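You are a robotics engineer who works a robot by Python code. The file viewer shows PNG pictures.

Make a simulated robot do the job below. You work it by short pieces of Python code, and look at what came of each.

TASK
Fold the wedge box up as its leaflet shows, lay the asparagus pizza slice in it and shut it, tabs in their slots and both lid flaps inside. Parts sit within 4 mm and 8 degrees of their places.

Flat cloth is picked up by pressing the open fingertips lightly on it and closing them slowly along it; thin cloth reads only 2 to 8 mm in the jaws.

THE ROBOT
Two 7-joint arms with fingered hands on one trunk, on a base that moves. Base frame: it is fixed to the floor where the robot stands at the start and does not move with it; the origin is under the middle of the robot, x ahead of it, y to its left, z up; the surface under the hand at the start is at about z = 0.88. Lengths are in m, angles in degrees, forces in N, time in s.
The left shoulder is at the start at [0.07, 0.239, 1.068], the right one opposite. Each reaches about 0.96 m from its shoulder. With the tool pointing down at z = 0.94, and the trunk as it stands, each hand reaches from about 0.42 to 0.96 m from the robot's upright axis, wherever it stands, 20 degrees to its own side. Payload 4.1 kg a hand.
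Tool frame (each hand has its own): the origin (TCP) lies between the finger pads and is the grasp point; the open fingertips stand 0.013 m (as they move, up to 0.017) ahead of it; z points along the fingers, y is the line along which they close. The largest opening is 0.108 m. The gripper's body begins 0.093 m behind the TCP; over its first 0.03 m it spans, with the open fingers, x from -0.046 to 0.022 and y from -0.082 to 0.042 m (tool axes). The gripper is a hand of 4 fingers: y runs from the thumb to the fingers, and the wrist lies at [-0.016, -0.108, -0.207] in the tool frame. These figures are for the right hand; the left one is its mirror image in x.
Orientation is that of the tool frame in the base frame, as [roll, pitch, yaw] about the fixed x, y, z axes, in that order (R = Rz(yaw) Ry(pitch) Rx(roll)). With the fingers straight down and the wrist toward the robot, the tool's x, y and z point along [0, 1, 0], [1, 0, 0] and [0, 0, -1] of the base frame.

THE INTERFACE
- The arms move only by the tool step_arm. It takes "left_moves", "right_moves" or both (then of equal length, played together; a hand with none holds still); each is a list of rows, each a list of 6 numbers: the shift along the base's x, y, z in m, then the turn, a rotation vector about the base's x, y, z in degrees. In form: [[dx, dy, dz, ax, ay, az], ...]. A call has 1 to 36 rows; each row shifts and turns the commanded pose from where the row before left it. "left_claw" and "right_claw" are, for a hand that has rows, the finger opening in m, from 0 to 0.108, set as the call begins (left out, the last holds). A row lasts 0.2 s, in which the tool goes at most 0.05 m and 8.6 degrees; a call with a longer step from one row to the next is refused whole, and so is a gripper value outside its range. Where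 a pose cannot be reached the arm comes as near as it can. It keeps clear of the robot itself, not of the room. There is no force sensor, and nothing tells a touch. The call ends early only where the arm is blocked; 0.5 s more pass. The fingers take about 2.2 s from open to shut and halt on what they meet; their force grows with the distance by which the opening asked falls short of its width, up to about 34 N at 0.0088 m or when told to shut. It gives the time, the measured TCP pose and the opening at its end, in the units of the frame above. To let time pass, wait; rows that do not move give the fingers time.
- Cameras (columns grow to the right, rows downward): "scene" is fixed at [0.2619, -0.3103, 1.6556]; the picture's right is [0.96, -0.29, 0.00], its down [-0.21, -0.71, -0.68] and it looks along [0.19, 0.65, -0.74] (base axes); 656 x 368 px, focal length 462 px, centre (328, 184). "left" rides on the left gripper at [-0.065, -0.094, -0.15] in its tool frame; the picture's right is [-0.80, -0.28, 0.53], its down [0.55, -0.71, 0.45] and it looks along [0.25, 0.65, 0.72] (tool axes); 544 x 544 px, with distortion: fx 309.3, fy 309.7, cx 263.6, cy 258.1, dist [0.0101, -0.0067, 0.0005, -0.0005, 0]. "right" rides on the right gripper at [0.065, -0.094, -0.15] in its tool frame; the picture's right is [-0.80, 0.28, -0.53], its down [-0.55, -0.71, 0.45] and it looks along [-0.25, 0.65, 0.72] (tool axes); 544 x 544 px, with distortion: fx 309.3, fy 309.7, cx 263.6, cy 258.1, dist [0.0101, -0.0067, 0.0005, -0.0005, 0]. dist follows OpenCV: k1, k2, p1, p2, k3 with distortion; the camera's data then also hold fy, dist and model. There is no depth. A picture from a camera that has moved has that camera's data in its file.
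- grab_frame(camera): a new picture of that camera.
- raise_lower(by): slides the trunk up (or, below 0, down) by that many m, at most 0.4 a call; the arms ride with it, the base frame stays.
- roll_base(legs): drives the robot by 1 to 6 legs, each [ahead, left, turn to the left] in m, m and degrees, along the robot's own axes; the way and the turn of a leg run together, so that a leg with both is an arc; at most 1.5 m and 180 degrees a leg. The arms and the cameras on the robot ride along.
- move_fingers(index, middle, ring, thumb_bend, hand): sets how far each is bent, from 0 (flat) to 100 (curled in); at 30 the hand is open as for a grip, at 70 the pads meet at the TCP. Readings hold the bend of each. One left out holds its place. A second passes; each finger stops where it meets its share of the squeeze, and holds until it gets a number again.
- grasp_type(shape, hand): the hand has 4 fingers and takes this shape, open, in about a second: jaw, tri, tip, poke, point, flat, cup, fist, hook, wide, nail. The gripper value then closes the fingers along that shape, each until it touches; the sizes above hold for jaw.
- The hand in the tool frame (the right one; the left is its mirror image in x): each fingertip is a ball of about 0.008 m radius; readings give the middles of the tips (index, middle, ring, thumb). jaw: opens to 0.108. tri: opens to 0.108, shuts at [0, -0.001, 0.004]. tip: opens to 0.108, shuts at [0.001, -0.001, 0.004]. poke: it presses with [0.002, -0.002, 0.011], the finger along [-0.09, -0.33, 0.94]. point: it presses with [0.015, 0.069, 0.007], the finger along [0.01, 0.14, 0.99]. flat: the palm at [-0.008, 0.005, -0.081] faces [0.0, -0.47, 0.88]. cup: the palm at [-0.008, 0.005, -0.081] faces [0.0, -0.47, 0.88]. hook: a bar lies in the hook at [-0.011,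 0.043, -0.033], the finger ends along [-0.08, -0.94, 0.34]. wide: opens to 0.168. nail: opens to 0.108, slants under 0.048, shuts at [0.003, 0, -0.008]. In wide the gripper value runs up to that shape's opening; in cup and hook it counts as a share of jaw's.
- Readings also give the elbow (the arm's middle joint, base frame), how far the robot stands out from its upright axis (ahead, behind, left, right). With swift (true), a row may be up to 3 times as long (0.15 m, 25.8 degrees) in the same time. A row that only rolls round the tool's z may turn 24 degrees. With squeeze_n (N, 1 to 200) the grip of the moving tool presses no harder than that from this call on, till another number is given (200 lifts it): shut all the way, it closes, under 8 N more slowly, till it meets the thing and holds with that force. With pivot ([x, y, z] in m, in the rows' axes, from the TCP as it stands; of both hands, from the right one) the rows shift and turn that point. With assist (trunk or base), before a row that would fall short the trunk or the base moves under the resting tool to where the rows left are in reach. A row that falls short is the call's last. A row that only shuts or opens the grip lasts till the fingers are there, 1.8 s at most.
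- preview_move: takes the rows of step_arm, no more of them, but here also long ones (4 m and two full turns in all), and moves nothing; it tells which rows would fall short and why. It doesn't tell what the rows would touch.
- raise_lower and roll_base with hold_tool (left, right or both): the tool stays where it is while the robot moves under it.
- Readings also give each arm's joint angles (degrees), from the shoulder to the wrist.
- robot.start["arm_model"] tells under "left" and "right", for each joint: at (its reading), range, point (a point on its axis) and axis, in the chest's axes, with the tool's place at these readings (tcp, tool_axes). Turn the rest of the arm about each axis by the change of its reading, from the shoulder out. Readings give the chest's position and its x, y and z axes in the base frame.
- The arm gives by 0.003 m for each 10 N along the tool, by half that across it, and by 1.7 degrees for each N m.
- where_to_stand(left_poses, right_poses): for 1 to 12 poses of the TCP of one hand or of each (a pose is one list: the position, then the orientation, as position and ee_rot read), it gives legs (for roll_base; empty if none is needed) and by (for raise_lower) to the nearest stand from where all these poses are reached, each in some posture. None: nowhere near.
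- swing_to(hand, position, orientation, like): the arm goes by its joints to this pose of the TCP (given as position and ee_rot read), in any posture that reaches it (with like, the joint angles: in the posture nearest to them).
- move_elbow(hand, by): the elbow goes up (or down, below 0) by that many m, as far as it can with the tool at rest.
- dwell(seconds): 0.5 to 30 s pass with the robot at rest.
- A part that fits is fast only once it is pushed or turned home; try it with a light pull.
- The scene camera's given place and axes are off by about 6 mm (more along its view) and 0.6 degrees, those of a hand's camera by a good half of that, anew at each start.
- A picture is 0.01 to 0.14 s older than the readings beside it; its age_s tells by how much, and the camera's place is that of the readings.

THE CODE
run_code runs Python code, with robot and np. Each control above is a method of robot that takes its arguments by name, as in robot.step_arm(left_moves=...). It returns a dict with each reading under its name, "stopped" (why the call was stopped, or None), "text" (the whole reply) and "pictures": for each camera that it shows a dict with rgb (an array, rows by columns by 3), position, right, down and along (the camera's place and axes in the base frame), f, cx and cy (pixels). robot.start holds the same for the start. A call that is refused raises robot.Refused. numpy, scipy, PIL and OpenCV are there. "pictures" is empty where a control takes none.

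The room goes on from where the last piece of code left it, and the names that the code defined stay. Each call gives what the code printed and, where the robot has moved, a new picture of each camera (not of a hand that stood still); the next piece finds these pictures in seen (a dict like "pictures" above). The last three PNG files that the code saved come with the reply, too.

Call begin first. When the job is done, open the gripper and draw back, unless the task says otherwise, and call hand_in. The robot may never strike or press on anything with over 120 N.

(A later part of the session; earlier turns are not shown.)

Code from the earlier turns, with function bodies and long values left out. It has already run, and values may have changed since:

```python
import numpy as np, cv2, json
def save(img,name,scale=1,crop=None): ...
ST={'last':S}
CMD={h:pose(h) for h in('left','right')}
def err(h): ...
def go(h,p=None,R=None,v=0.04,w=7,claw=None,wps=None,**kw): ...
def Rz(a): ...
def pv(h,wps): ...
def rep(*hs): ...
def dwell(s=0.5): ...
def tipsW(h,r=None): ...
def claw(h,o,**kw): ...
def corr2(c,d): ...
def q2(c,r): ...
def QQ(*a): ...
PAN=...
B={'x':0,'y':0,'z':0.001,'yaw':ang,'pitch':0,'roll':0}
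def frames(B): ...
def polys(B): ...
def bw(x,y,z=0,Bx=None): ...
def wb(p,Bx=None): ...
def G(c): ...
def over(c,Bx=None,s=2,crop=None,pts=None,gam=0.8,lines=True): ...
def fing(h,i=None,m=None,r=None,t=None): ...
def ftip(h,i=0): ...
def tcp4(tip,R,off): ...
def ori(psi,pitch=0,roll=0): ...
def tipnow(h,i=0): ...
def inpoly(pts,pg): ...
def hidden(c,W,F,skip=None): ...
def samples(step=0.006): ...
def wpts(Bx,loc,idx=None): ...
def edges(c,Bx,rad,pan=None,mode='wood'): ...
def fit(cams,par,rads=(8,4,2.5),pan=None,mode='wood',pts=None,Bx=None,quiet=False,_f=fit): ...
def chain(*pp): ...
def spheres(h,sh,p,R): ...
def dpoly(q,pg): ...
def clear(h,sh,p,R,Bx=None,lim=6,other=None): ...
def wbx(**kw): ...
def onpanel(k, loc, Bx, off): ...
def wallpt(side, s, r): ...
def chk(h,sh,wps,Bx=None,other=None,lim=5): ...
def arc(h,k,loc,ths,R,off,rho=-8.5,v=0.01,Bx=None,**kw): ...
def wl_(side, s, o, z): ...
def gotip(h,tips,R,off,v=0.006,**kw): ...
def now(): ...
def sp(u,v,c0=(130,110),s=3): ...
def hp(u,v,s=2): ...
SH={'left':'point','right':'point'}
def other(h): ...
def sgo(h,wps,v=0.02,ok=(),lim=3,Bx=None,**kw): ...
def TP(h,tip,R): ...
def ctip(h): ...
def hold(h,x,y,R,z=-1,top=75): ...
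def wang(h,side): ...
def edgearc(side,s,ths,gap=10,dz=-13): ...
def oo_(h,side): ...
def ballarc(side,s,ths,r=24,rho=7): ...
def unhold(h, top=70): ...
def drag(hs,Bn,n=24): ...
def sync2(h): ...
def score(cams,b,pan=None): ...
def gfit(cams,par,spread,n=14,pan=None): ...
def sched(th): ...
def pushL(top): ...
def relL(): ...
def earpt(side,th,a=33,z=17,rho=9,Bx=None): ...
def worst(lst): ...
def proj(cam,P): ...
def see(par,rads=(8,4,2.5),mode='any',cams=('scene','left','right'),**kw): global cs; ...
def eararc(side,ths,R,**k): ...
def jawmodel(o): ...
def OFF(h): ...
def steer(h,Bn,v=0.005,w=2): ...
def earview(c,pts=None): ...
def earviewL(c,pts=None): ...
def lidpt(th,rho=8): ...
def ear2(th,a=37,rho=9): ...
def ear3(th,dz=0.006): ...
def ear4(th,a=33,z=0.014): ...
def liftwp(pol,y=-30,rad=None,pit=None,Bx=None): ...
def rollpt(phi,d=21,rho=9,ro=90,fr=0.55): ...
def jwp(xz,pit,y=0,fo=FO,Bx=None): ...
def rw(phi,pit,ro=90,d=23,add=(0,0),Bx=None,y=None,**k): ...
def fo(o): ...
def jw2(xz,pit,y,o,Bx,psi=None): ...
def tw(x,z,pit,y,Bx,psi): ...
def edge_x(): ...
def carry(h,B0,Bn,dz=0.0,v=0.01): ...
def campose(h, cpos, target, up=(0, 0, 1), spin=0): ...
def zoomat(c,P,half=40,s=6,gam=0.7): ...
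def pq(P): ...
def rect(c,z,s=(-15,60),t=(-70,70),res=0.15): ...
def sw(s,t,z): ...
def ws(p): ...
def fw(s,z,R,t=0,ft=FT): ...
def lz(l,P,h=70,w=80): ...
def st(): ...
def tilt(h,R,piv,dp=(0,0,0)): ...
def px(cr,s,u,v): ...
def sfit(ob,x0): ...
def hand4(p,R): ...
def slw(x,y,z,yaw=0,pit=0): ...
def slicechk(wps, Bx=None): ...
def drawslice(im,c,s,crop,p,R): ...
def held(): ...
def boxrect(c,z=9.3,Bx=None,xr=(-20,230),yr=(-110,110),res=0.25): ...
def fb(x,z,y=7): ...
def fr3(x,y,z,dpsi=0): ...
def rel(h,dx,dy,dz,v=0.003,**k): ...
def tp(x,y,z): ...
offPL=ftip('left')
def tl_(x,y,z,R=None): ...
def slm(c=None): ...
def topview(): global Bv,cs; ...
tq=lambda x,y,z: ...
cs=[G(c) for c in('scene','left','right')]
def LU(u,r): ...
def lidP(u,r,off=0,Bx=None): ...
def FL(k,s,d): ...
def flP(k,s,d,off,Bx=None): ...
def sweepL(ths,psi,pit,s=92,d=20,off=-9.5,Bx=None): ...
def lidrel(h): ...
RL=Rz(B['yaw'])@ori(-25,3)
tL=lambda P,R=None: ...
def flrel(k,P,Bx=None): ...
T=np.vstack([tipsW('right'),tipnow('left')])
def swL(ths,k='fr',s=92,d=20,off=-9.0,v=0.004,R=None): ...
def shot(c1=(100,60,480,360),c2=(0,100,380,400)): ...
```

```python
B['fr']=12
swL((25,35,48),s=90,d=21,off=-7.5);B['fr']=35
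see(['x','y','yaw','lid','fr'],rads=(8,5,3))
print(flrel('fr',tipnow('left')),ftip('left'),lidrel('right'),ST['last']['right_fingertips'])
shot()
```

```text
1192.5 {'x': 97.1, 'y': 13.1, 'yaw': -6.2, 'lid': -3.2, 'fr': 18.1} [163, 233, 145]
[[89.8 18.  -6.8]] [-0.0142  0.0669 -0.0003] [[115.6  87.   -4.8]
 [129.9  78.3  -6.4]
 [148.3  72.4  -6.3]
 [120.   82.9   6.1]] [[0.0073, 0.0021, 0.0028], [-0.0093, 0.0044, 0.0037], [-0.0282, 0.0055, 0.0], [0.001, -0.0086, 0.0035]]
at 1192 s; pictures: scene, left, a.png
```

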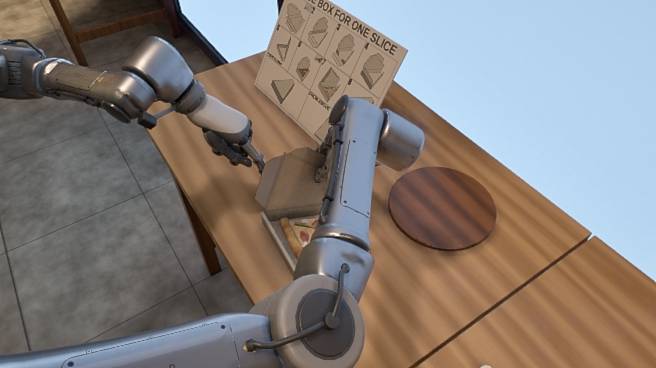

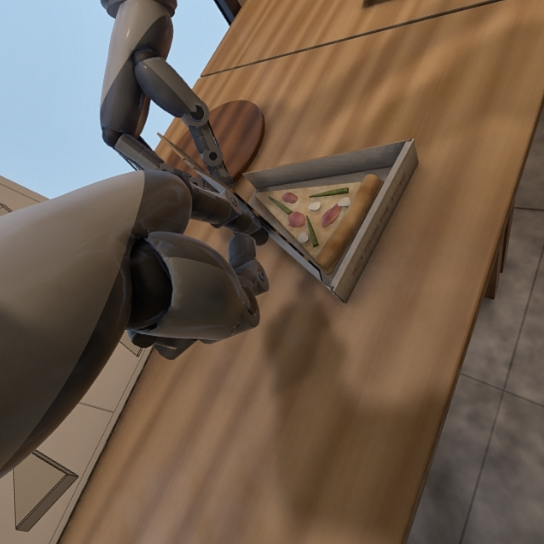

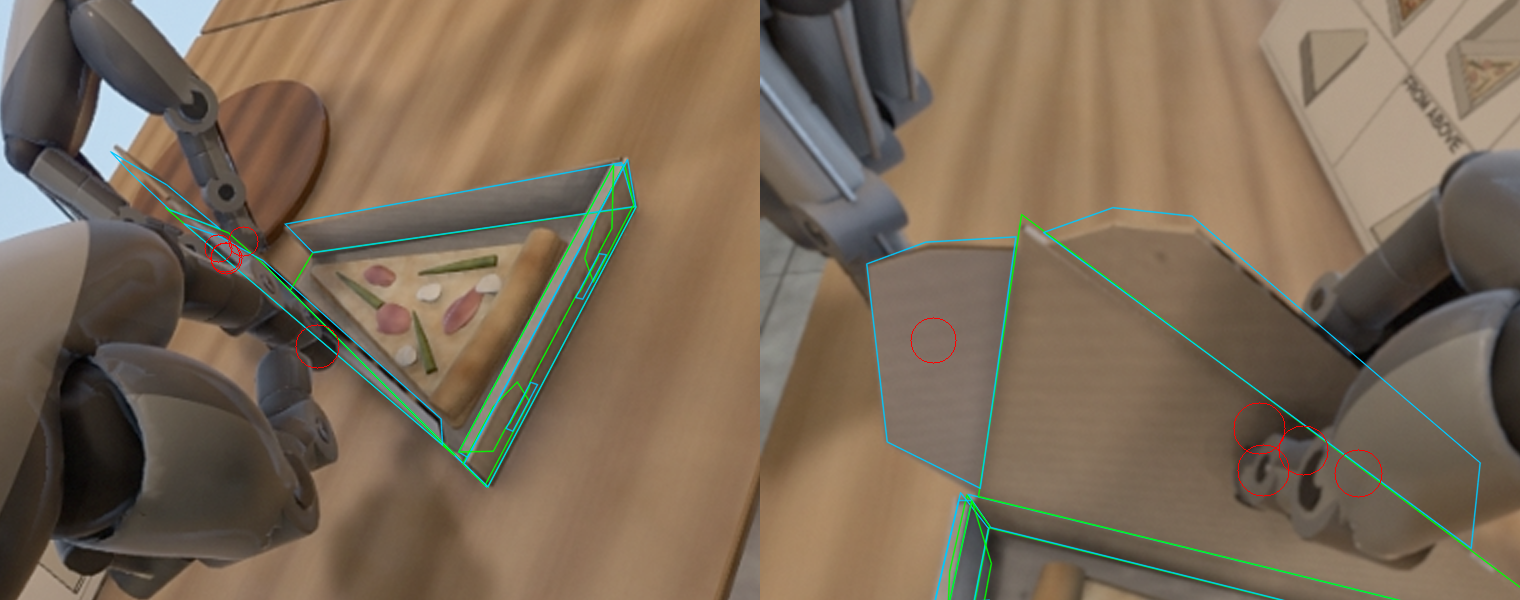

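```python
pv_=np.array([0.001,-0.004,0.003])
go('right',wps=[tilt('right',Rz(-6)@CMD['right'][1],pv_)],w=2)
B['fr']=25;B['lid']=-2
see(['x','y','yaw','lid','fr'],rads=(8,5,3));print(flrel('fr',tipnow('left')),ftip('left'),ST['last']['right_fingertips'])
t=B['fr'];swL((t+12,t+28),s=90,d=23,off=-7.5);B['fr']=t+20
see(['x','y','yaw','lid','fr'],rads=(8,5,3))
print(flrel('fr',tipnow('left')),ftip('left'),lidrel('right'),ST['last']['right_fingertips'])
shot()
```

```text
1193.6 {'x': 96.6, 'y': 7.4, 'yaw': -4.0, 'lid': -5.3, 'fr': 17.0} [165, 241, 113]
[[89.2 16.  -7.3]] [-0.0147  0.0672  0.0009] [[0.0075, 0.0014, 0.0017], [-0.0089, 0.0043, 0.0048], [-0.0269, 0.007, 0.0014], [0.0015, -0.0101, 0.0033]]
1194.9 {'x': 99.1, 'y': 0.6, 'yaw': -1.4, 'lid': -4.7, 'fr': 20.5} [154, 214, 87]
[[89.1 19.1 -7.7]] [-0.0143  0.0672 -0.0003] [[117.7  87.5  -6.4]
 [130.8  77.9  -6.9]
 [149.3  72.2  -6.3]
 [119.   83.5   5.2]] [[0.0069, 0.001, 0.0026], [-0.0089, 0.0043, 0.0048], [-0.0275, 0.0081, 0.001], [0.0015, -0.0101, 0.0033]]
at 1195 s; pictures: scene, right, left, a.png
```

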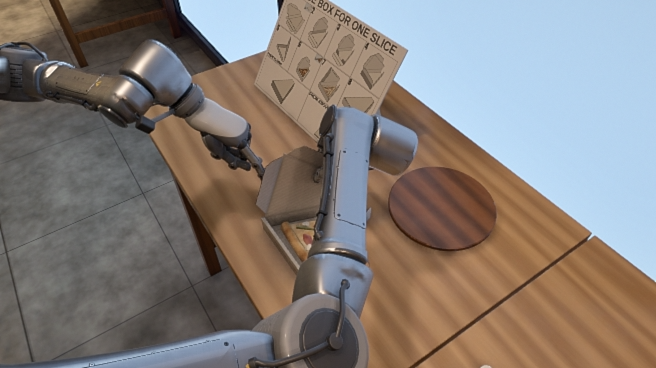

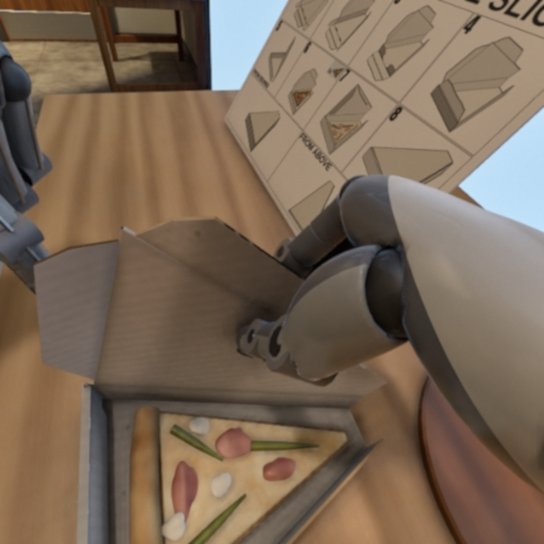

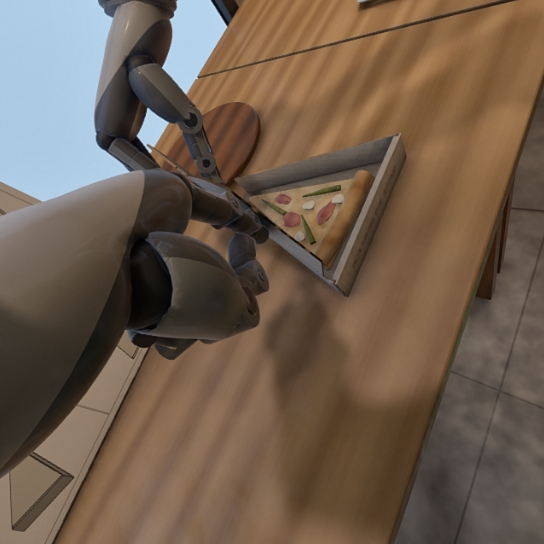

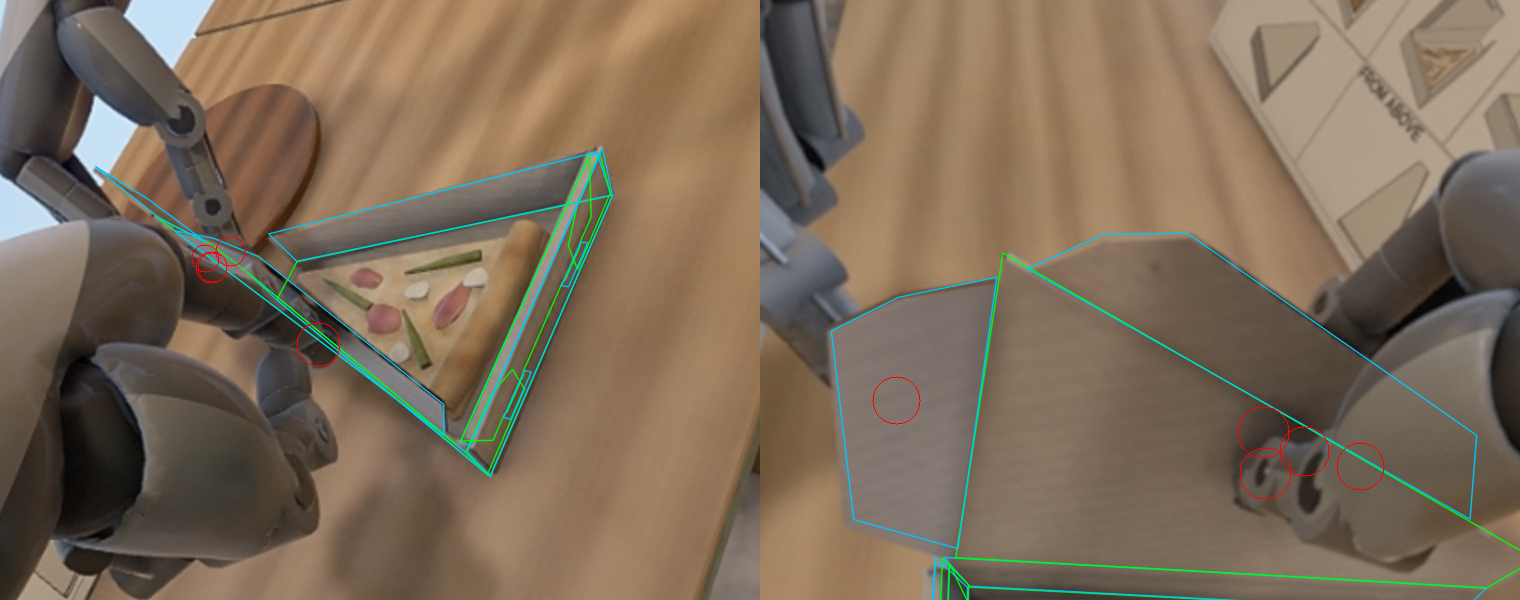

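```python
fing('right',m=75,r=78,t=74);dwell(0.5)
print(ST['last']['right_fingertips'],ST['last']['right_bend'],err('right'),ftip('left'))
B['lid']=-2
see(['x','y','yaw','lid','fr'],rads=(10,6,3))
print(flrel('fr',tipnow('left')),lidrel('right'))
shot()
```

```text
[[0.0059, -0.0066, -0.0009], [-0.0103, 0.0031, 0.0014], [-0.0292, 0.0004, -0.0031], [-0.0015, -0.0214, 0.0043]] [74.0, 72.0, 72.0, 70.0] (array([0.6, 1. , 0.3]), array([-0.3,  0.1,  0.4])) [-0.0143  0.0681  0.0003]
1196.7 {'x': 95.7, 'y': -1.4, 'yaw': -1.8, 'lid': -2.8, 'fr': 12.9} [136, 264, 89]
[[89.4 17.5 -7.9]] [[118.2  90.3  -5.7]
 [133.4  80.7 -11.9]
 [150.7  75.2  -4.6]
 [118.2  81.7   9.4]]
at 1197 s; pictures: scene, right, left, a.png
```

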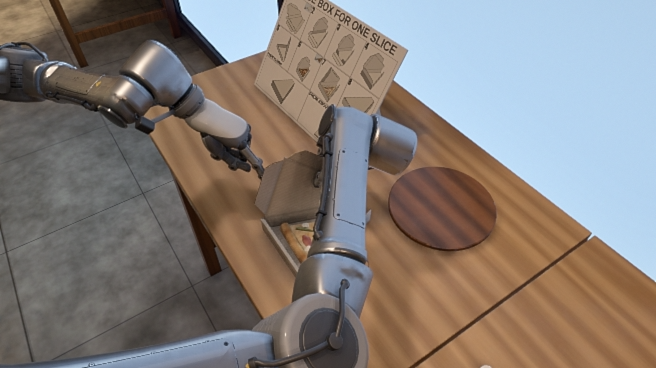

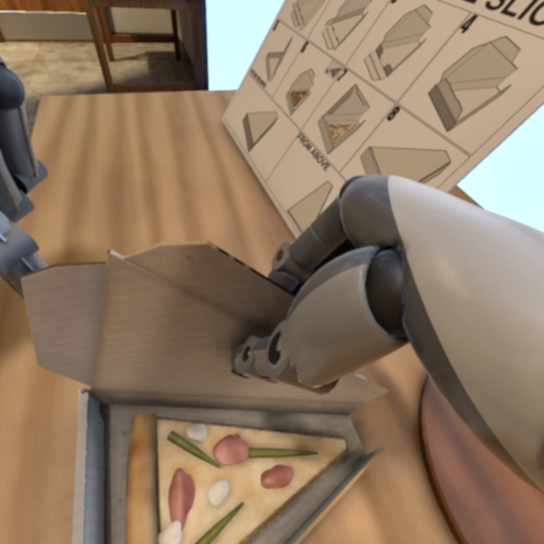

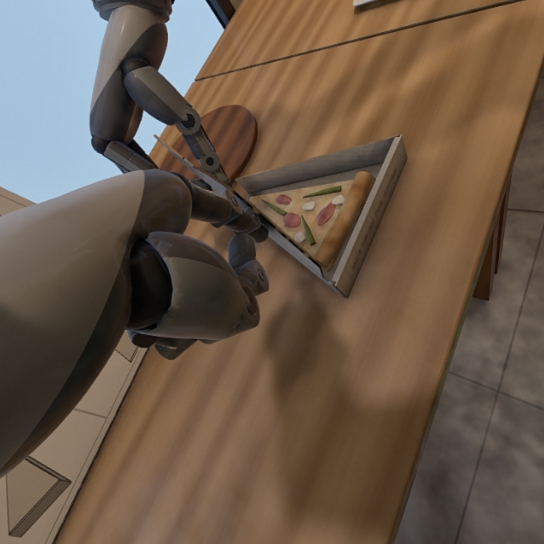

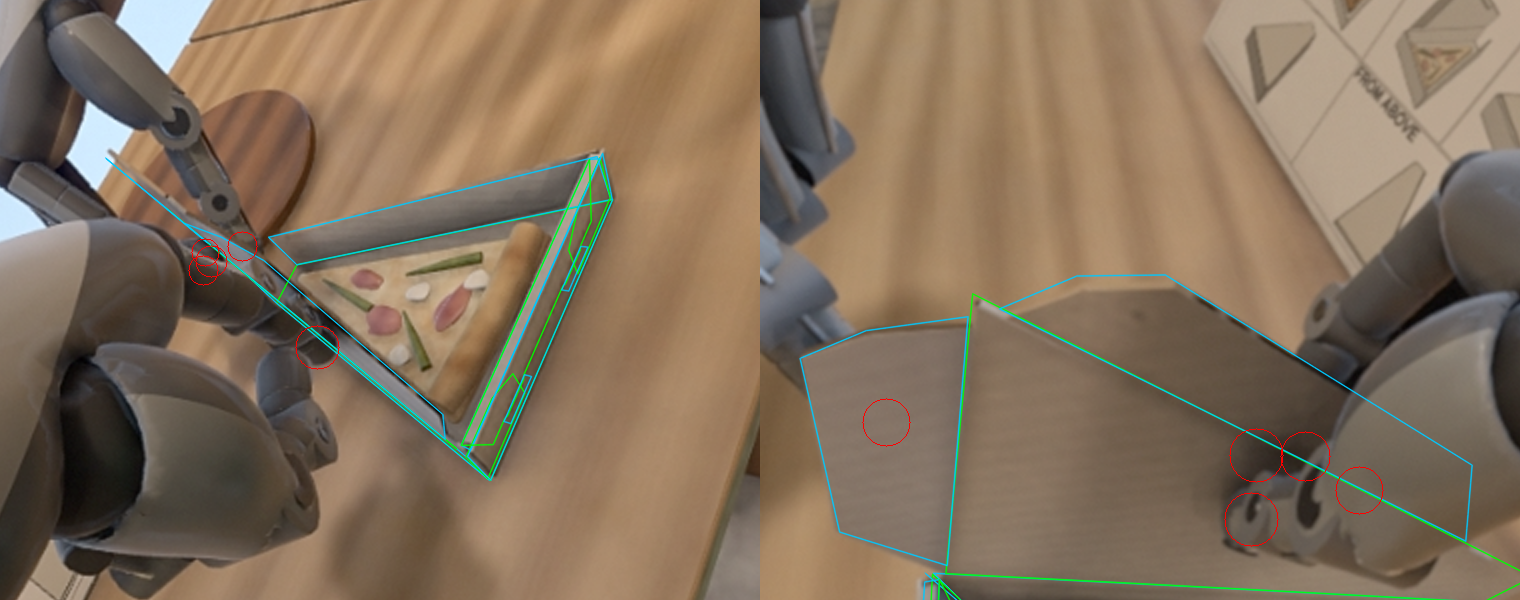

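```python
fing('right',i=62);dwell(0.8)
print(ST['last']['right_fingertips'],ST['last']['right_bend'],err('right'),ftip('left'))
cs=[G(c) for c in('scene','left','right')]
fit(cs,['x','y','yaw','lid','fr'],rads=(12,8,4,2.5),mode='any')
print(flrel('fr',tipnow('left')),lidrel('right'))
shot()
```

```text
[[0.0094, 0.0185, 0.0041], [-0.0103, 0.0031, 0.0014], [-0.0297, -0.0041, -0.0062], [-0.0019, -0.0263, 0.0055]] [62.0, 72.0, 74.0, 70.0] (array([0.5, 1.1, 0.2]), array([-0.3, -0. ,  0.4])) [-0.0148  0.0687  0.0002]
{'x': 91.8, 'y': -0.4, 'yaw': -4.6, 'lid': -2.1, 'fr': 11.6} [145, 222, 85]
[[89.5 17.3 -8.1]] [[117.7  88.1 -37.3]
 [132.6  80.6 -18.4]
 [151.3  77.7  -7.1]
 [117.2  80.5   8.3]]
at 1199 s; pictures: scene, right, a.png
```

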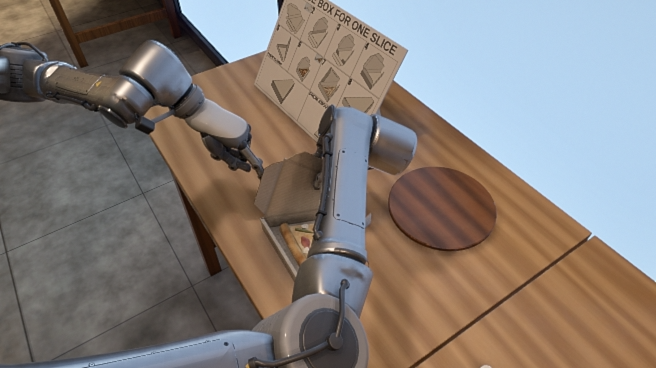

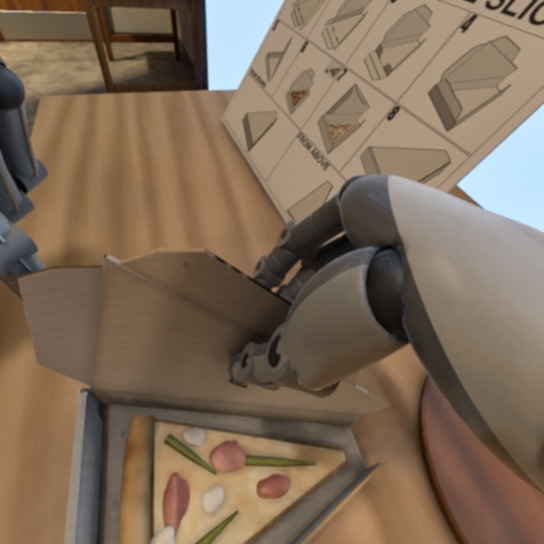

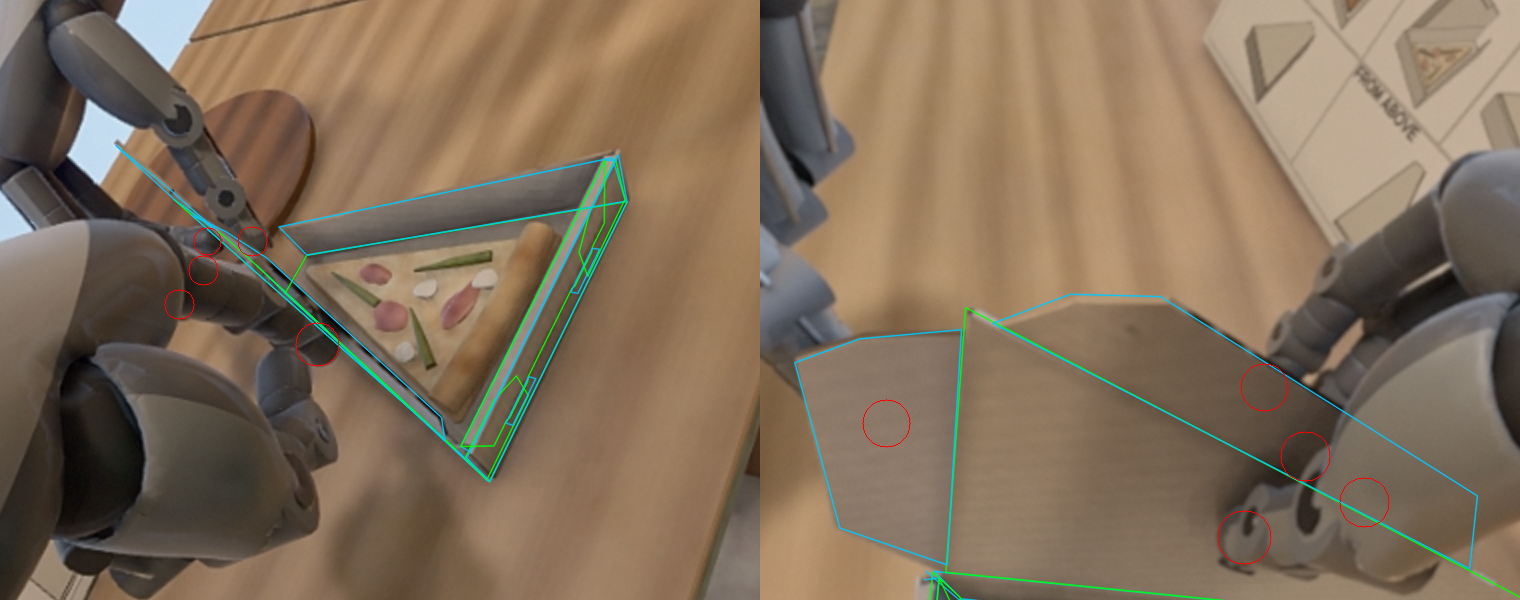

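```python
n_=frames(B)['lid'][0][:,2]
go('left',CMD['left'][0]-n_*0.02-Rz(B['yaw'])@[0.025,0,0],v=0.008)
claw('right',0.05,squeeze_n=10);SH['right']='jaw50';dwell(0.5)
print(ST['last']['right_fingertips'],ST['last']['right_bend'])
see(['x','y','yaw','lid','fr','fs'],rads=(10,6,3))
print(lidrel('right'))
shot()
for u,r,ro in((66,105,25),(66,108,15),(64,100,30),(70,112,20)):
    R=Rz(B['yaw'])@ori(71.2,0,ro);p=lidP(u,r);print(u,r,ro,pv('right',[(p,R)]))
    for th in(0,50,100):
        b=dict(B);b['fr']=th;Rl=Rz(B['yaw'])@ori(-25,3)
        print('   ',th,clear('right','jaw0',p,R,b,12,('left','point',flP('fr',90,22,-8.5,b)-Rl@offPL,Rl)))
```

```text
[[0.0091, 0.0326, 0.0042], [-0.0097, 0.0322, 0.0044], [-0.0282, 0.0328, -0.0007], [-0.0025, -0.0335, 0.0024]] [51.0, 52.0, 52.0, 52.0]
1202.3 {'x': 86.8, 'y': 12.0, 'yaw': -9.8, 'lid': 5.3, 'fr': -5.5, 'fs': -42.6} [76, 84, 30]
[[119.3  80.8 -61.2]
 [135.5  71.9 -57.7]
 [154.1  67.7 -55.4]
 [121.7  84.1   5.8]]
66 105 25 every row is in reach
    0 ['idx-lid -5', 'idx-fs -4', 'idx-fr 7', 'idx-other.idx 20', 'th-lid -2', 'th-fs 7']
    50 ['idx-lid -5', 'idx-fs -4', 'idx-fr 7', 'idx-other.idx 21', 'th-lid -2', 'th-fs 7', 'th-other.idx 24']
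    100 ['idx-lid -5', 'idx-fs -4', 'idx-fr 7', 'idx-other.idx 15', 'th-lid -2', 'th-fs 7', 'th-fr 9', 'th-other.idx 12']
66 108 15 every row is in reach
    0 ['idx-lid -5', 'idx-fs -4', 'idx-fr 6', 'idx-other.idx 19', 'th-lid -2', 'th-fs 7']
    50 ['idx-lid -5', 'idx-fs -4', 'idx-fr 6', 'idx-other.idx 21', 'th-lid -2', 'th-fs 7', 'th-other.idx 24']
    100 ['idx-lid -5', 'idx-fs -4', 'idx-fr 6', 'idx-other.idx 15', 'th-lid -2', 'th-fs 7', 'th-fr 4', 'th-other.idx 11']
64 100 30 every row is in reach
    0 ['idx-lid -5', 'idx-fs -3', 'idx-fr 6', 'idx-other.idx 19', 'th-lid -2', 'th-fs 8', 'palm-fs 10']
    50 ['idx-lid -5', 'idx-fs -3', 'idx-fr 6', 'idx-other.idx 21', 'th-lid -2', 'th-fs 8', 'th-other.idx 24', 'palm-fs 10']
    100 ['idx-lid -5', 'idx-fs -3', 'idx-fr 6', 'idx-other.idx 15', 'th-lid -2', 'th-fs 8', 'th-fr 10', 'th-other.idx 11', 'palm-fs 10']
70 112 20 every row is in reach
    0 ['idx-lid -5', 'idx-fs -4', 'idx-fr 8', 'idx-other.idx 22', 'th-lid -2', 'th-fs 6']
    50 ['idx-lid -5', 'idx-fs -4', 'idx-fr 8', 'idx-other.idx 23', 'th-lid -2', 'th-fs 6']
    100 ['idx-lid -5', 'idx-fs -4', 'idx-fr 8', 'idx-other.idx 17', 'th-lid -2', 'th-fs 6', 'th-fr 9', 'th-other.idx 15']
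at 1202 s; pictures: scene, right, left, a.png
```

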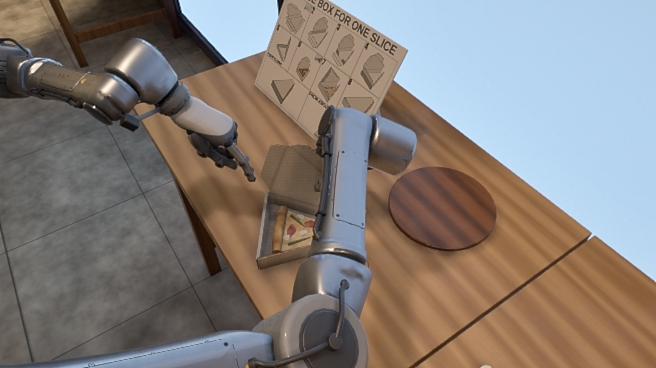

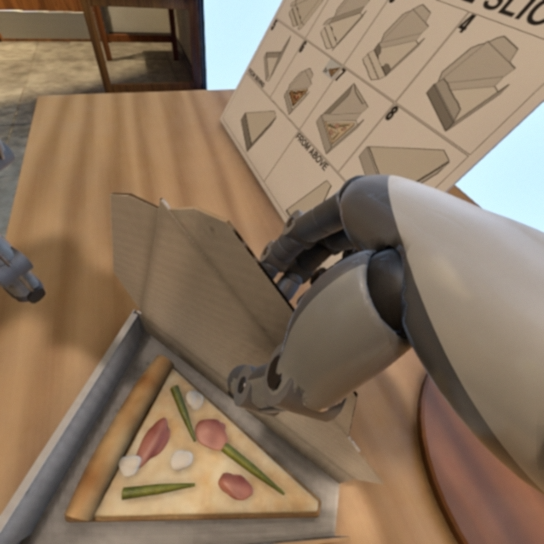

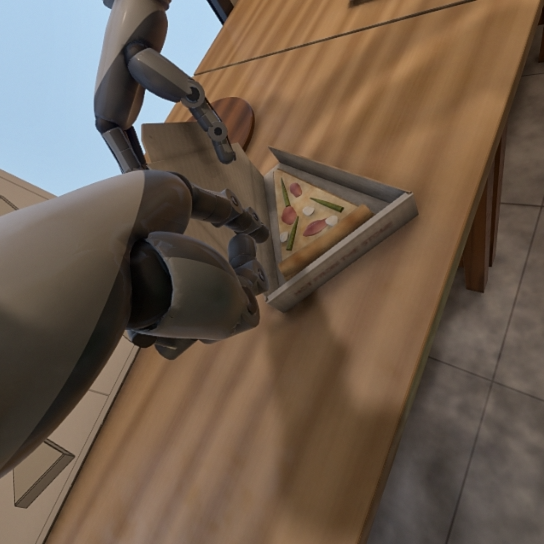

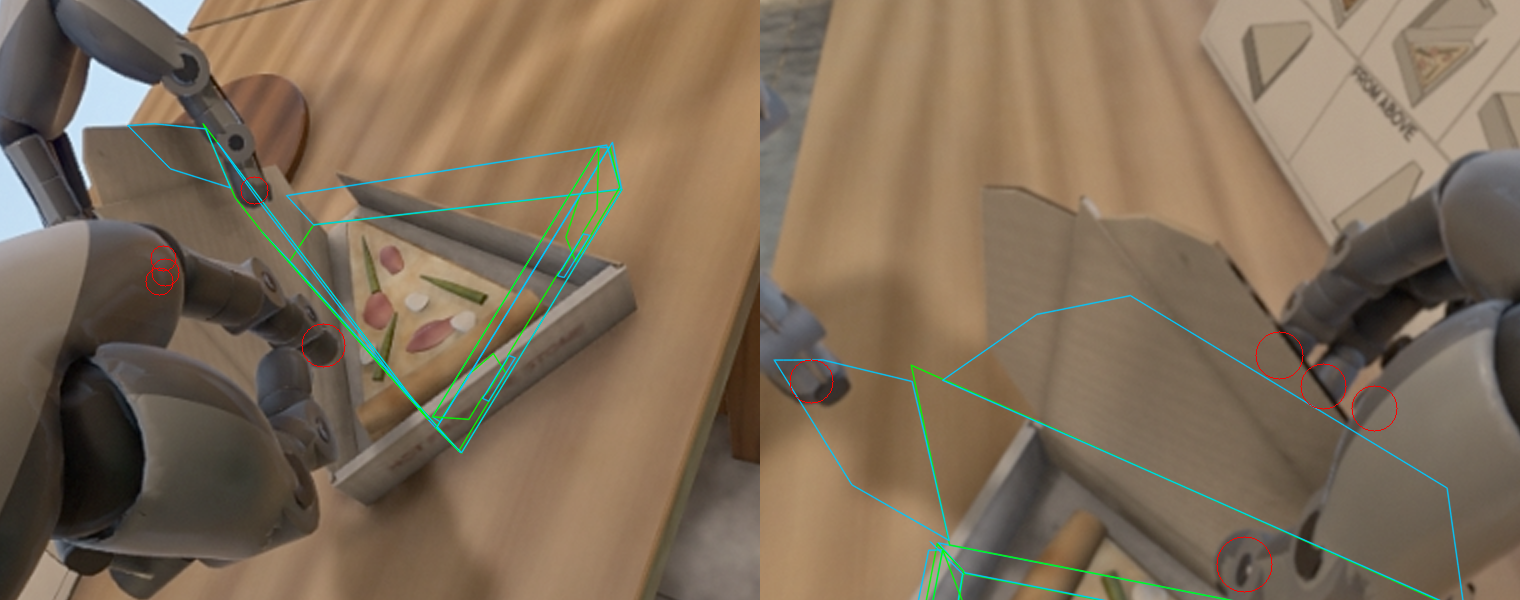

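```python
B.update(x=0.092,y=-0.0004,yaw=-4.6,lid=-1,fr=5,fs=0)
pc=lidP(130,80)[:2];o=np.array([B['x'],B['y']]);a=-32
o=pc+Rz(a)[:2,:2]@(o-pc);B.update(x=o[0],y=o[1],yaw=B['yaw']+a)
gfit(cs,['x','y','yaw','lid'],{'x':0.015,'y':0.015,'yaw':7},n=12)
fit(cs,['x','y','yaw','lid','fr','fs'],rads=(4,2.5),mode='any')
print(lidrel('right'))
shot((100,60,480,360),(0,170,400,470))
save(boxrect(cs[2],9.3,res=0.3),'b.png')
```

```text
{'x': 91.5, 'y': 70.0, 'yaw': -34.6, 'lid': -2.0} [130, 182, 92]
{'x': 91.4, 'y': 70.0, 'yaw': -34.6, 'lid': -2.9, 'fr': 6.5, 'fs': 4.5} [129, 184, 91]
[[ 98.7  88.6 -36.9]
 [114.5  79.6 -41.8]
 [132.1  75.5 -48.1]
 [129.   82.   22.7]]
at 1202 s; pictures: a.png, b.png
```

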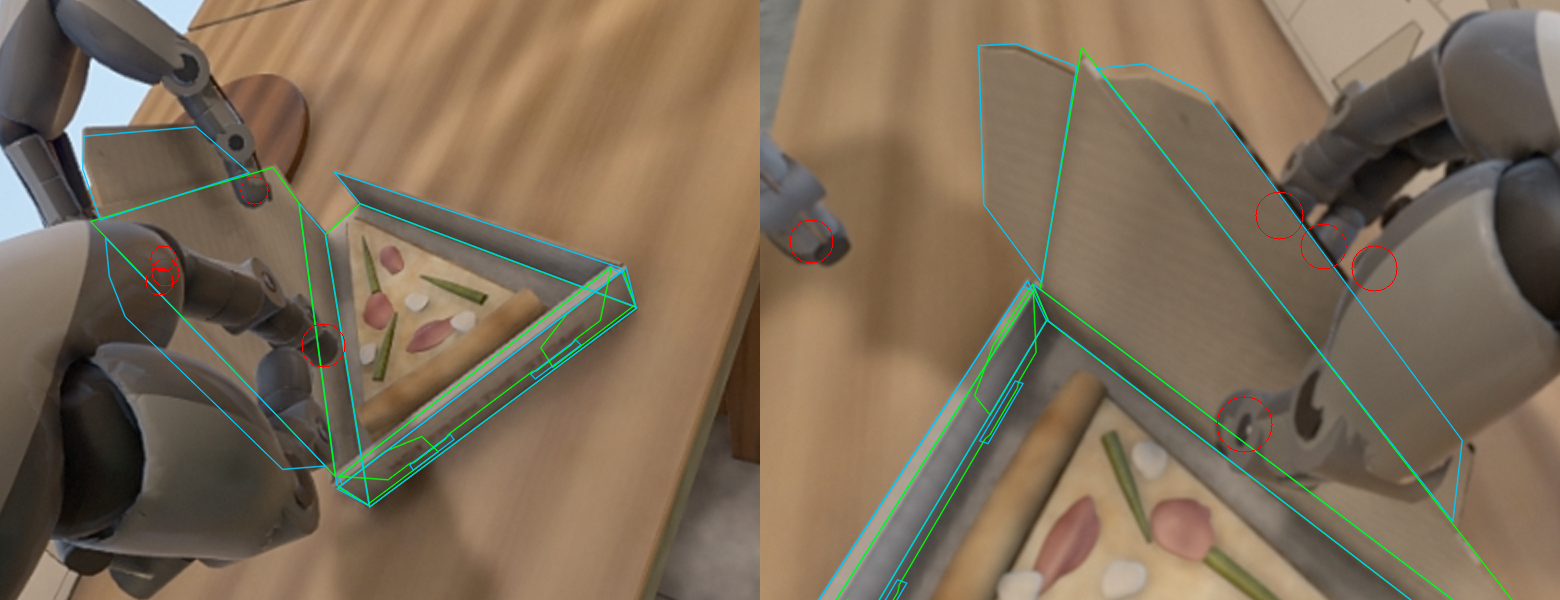

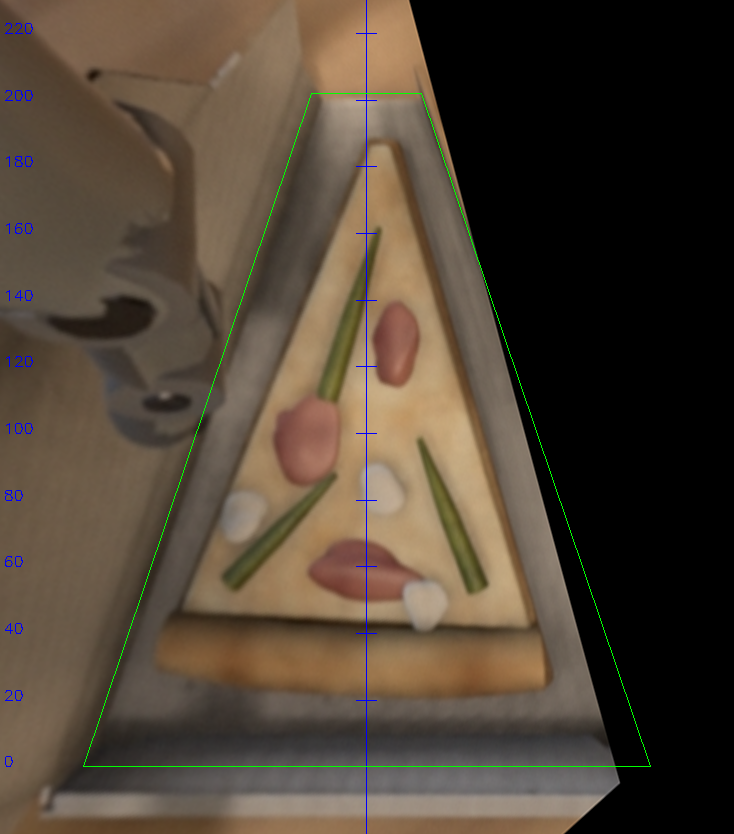

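```python
B['fs']=1
RG=Rz(B['yaw'])@ori(71.2,0,24);pG=lidP(66,106,1.0)
print(pv('right',[(lidP(115,100),RG),(pG,RG)]))
sgo('left',[(CMD['left'][0]+[-0.01,0.05,0],None)],v=0.02)
sgo('right',[(lidP(118,98),RG),(lidP(95,112),RG),(pG,RG)],v=0.01,w=4)
see(['x','y','yaw','lid'],rads=(5,3,2));print(lidrel('right'))
claw('right',0.0,squeeze_n=20);SH['right']='jaw0';dwell(0.6)
see(['x','y','yaw','lid'],rads=(8,4,2.5));print(lidrel('right'),ST['last']['right_fingertips'])
shot((100,60,480,360),(0,170,400,470))
```

```text
every row is in reach
1206.1 {'x': 91.6, 'y': 70.5, 'yaw': -34.7, 'lid': -1.8} [116, 197, 89]
[[ 55.  107.7 -35.3]
 [ 72.   99.7 -35.3]
 [ 90.9  96.6 -36.2]
 [ 67.  102.9  30.6]]
1209.2 {'x': 90.9, 'y': 68.3, 'yaw': -33.1, 'lid': -1.6} [124, 186, 96]
[[ 53.5 108.9  -6.1]
 [ 75.2 100.2  -8.4]
 [ 91.   94.4  -6.4]
 [ 64.9 103.9   4.9]] [[0.0129, 0.002, 0.0036], [-0.0104, 0.0045, 0.0025], [-0.0272, 0.0027, 0.0012], [0.0004, -0.0089, 0.0031]]
at 1209 s; pictures: scene, right, left, a.png
```

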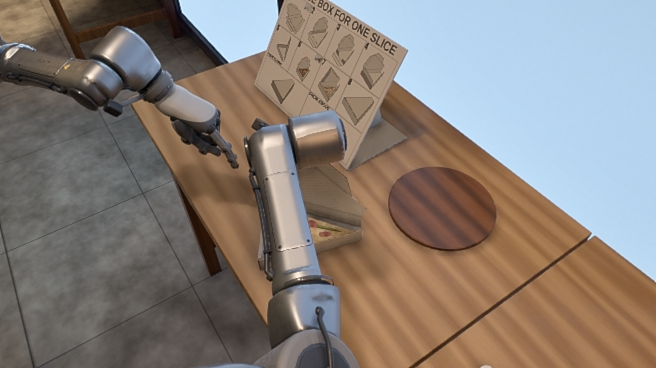

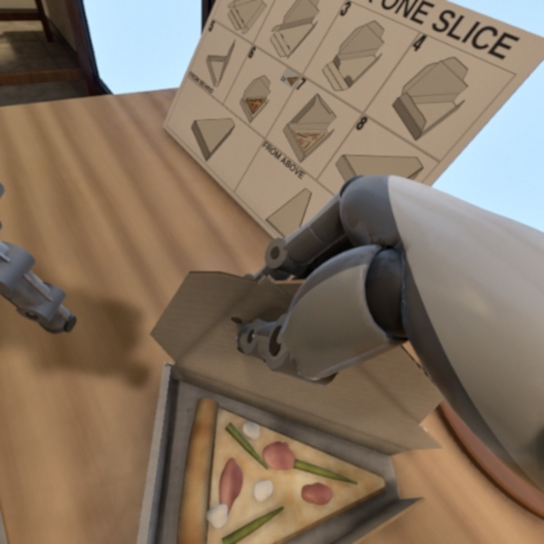

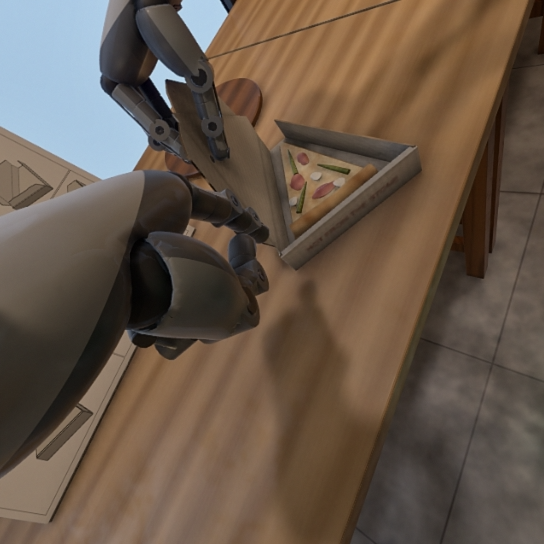

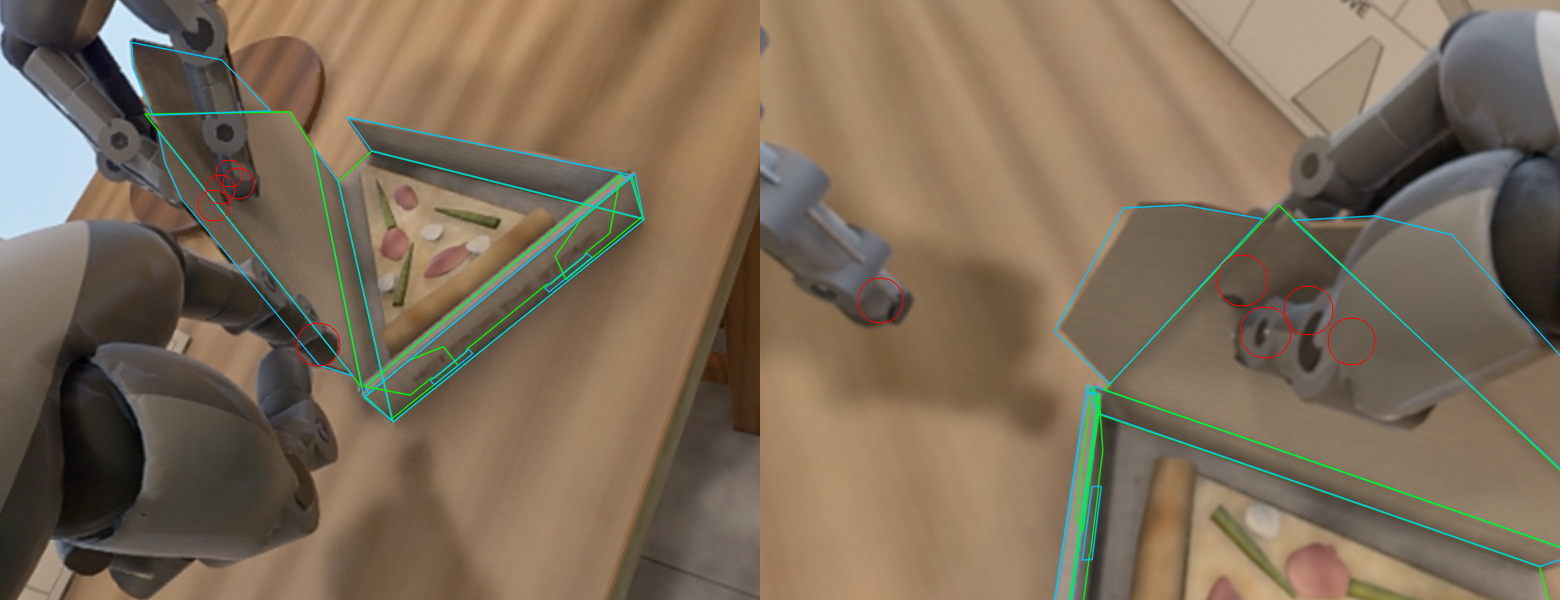

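```python
claw('right',0.0,squeeze_n=13)
RL=Rz(B['yaw'])@ori(-22,0)
w=[tL(flP('fr',88,45,-40)),tL(flP('fr',88,22,-18))]
print(pv('left',w));sgo('left',w,v=0.015)
see(['x','y','yaw','lid','fr'],rads=(5,3,2));print(flrel('fr',tipnow('left')),ST['last']['right_fingertips'])
swL((8,22,36,50),s=88,d=22,off=-7.5);B['fr']=35
see(['x','y','yaw','lid','fr'],rads=(10,6,3))
print(flrel('fr',tipnow('left')),ftip('left'),lidrel('right'),ST['last']['right_fingertips'])
shot((100,60,480,360),(0,170,400,470))
```

```text
every row is in reach
1212.5 {'x': 90.6, 'y': 71.5, 'yaw': -35.6, 'lid': -3.0, 'fr': 21.0} [115, 215, 94]
[[ 85.2  17.  -19.9]] [[0.0084, 0.004, 0.0037], [-0.0088, 0.0054, 0.0032], [-0.0278, 0.0031, 0.0006], [0.0004, -0.0089, 0.0031]]
1214.6 {'x': 91.4, 'y': 61.0, 'yaw': -29.8, 'lid': -3.3, 'fr': 21.2} [146, 250, 70]
[[85.5 23.1 -5.4]] [-0.0142  0.0659 -0.0006] [[ 57.5 108.4  -3.5]
 [ 74.1 101.1  -5.7]
 [ 93.   96.3  -3. ]
 [ 64.4 104.7   8.8]] [[0.0092, 0.0023, 0.0033], [-0.0088, 0.0054, 0.0032], [-0.0281, 0.0039, -0.0005], [0.0008, -0.0096, 0.0028]]
at 1215 s; pictures: scene, left, a.png
```

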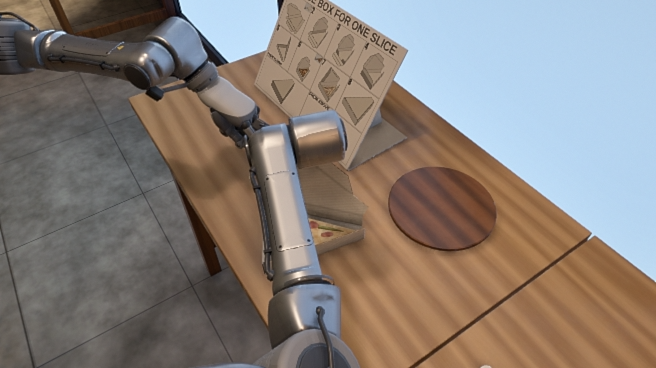

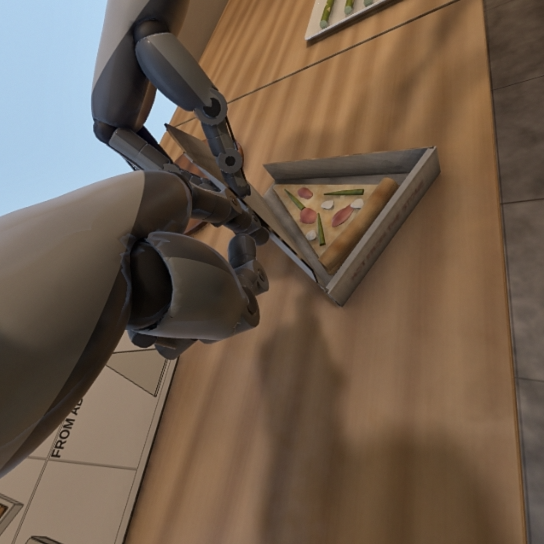

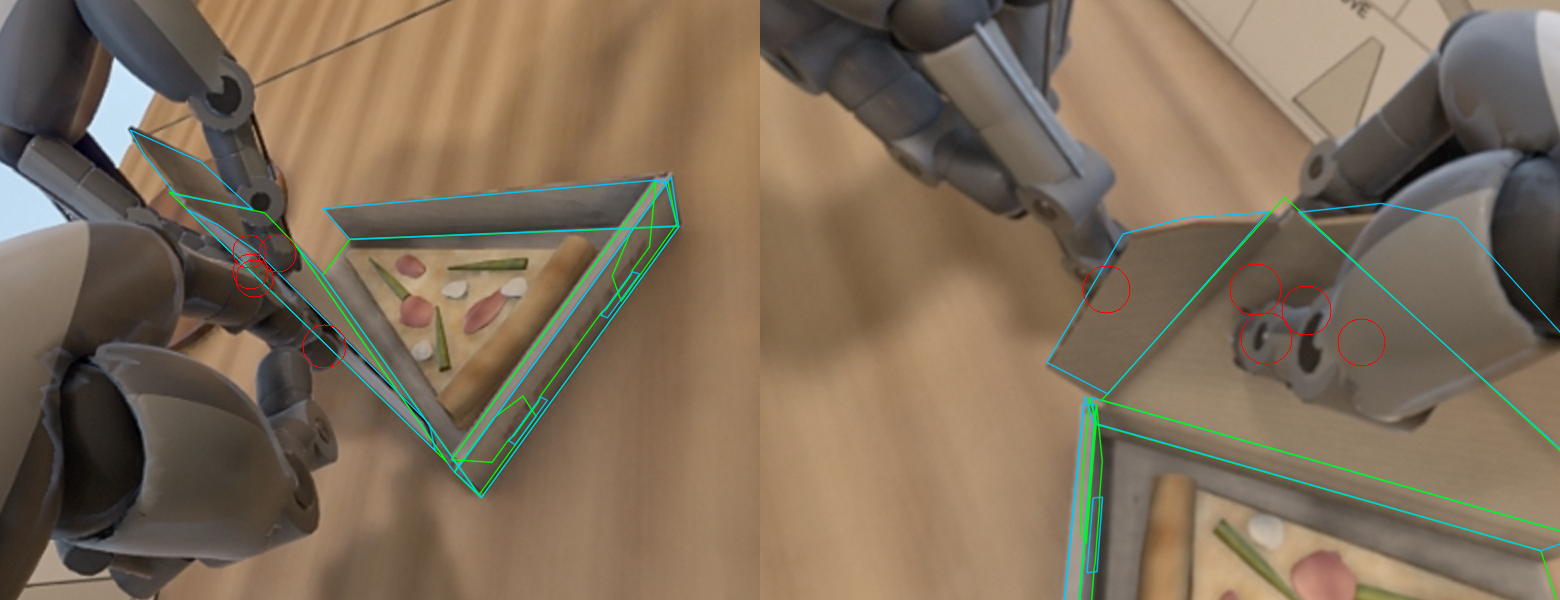

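```python
B['lid']=-1.5;B['fr']=26
fit(cs,['x','y','yaw','lid'],rads=(3,2),mode='any');print(flrel('fr',tipnow('left')))
swL((38,50,62),s=88,d=22,off=-7.0);B['fr']=48
see(['x','y','yaw','lid','fr'],rads=(8,5,2.5))
print(flrel('fr',tipnow('left')),ftip('left'),lidrel('right'),ST['last']['right_fingertips'])
shot((100,60,480,360),(0,170,400,470))
```

```text
{'x': 91.5, 'y': 61.0, 'yaw': -29.7, 'lid': -3.0} [145, 230, 72]
[[85.6 22.3 -7.6]]
1216.1 {'x': 89.9, 'y': 42.2, 'yaw': -23.1, 'lid': -8.3, 'fr': 40.0} [136, 235, 90]
[[85.6 20.2 -8.7]] [-0.015   0.0665 -0.0003] [[ 56.9 109.1  -3.3]
 [ 73.4 102.3  -5.5]
 [ 91.2  96.9  -3.5]
 [ 61.4 104.    9.2]] [[0.0087, 0.0011, 0.0034], [-0.0088, 0.0054, 0.0032], [-0.0273, 0.0061, 0.0003], [0.001, -0.0109, 0.0037]]
at 1216 s; pictures: scene, left, a.png
```

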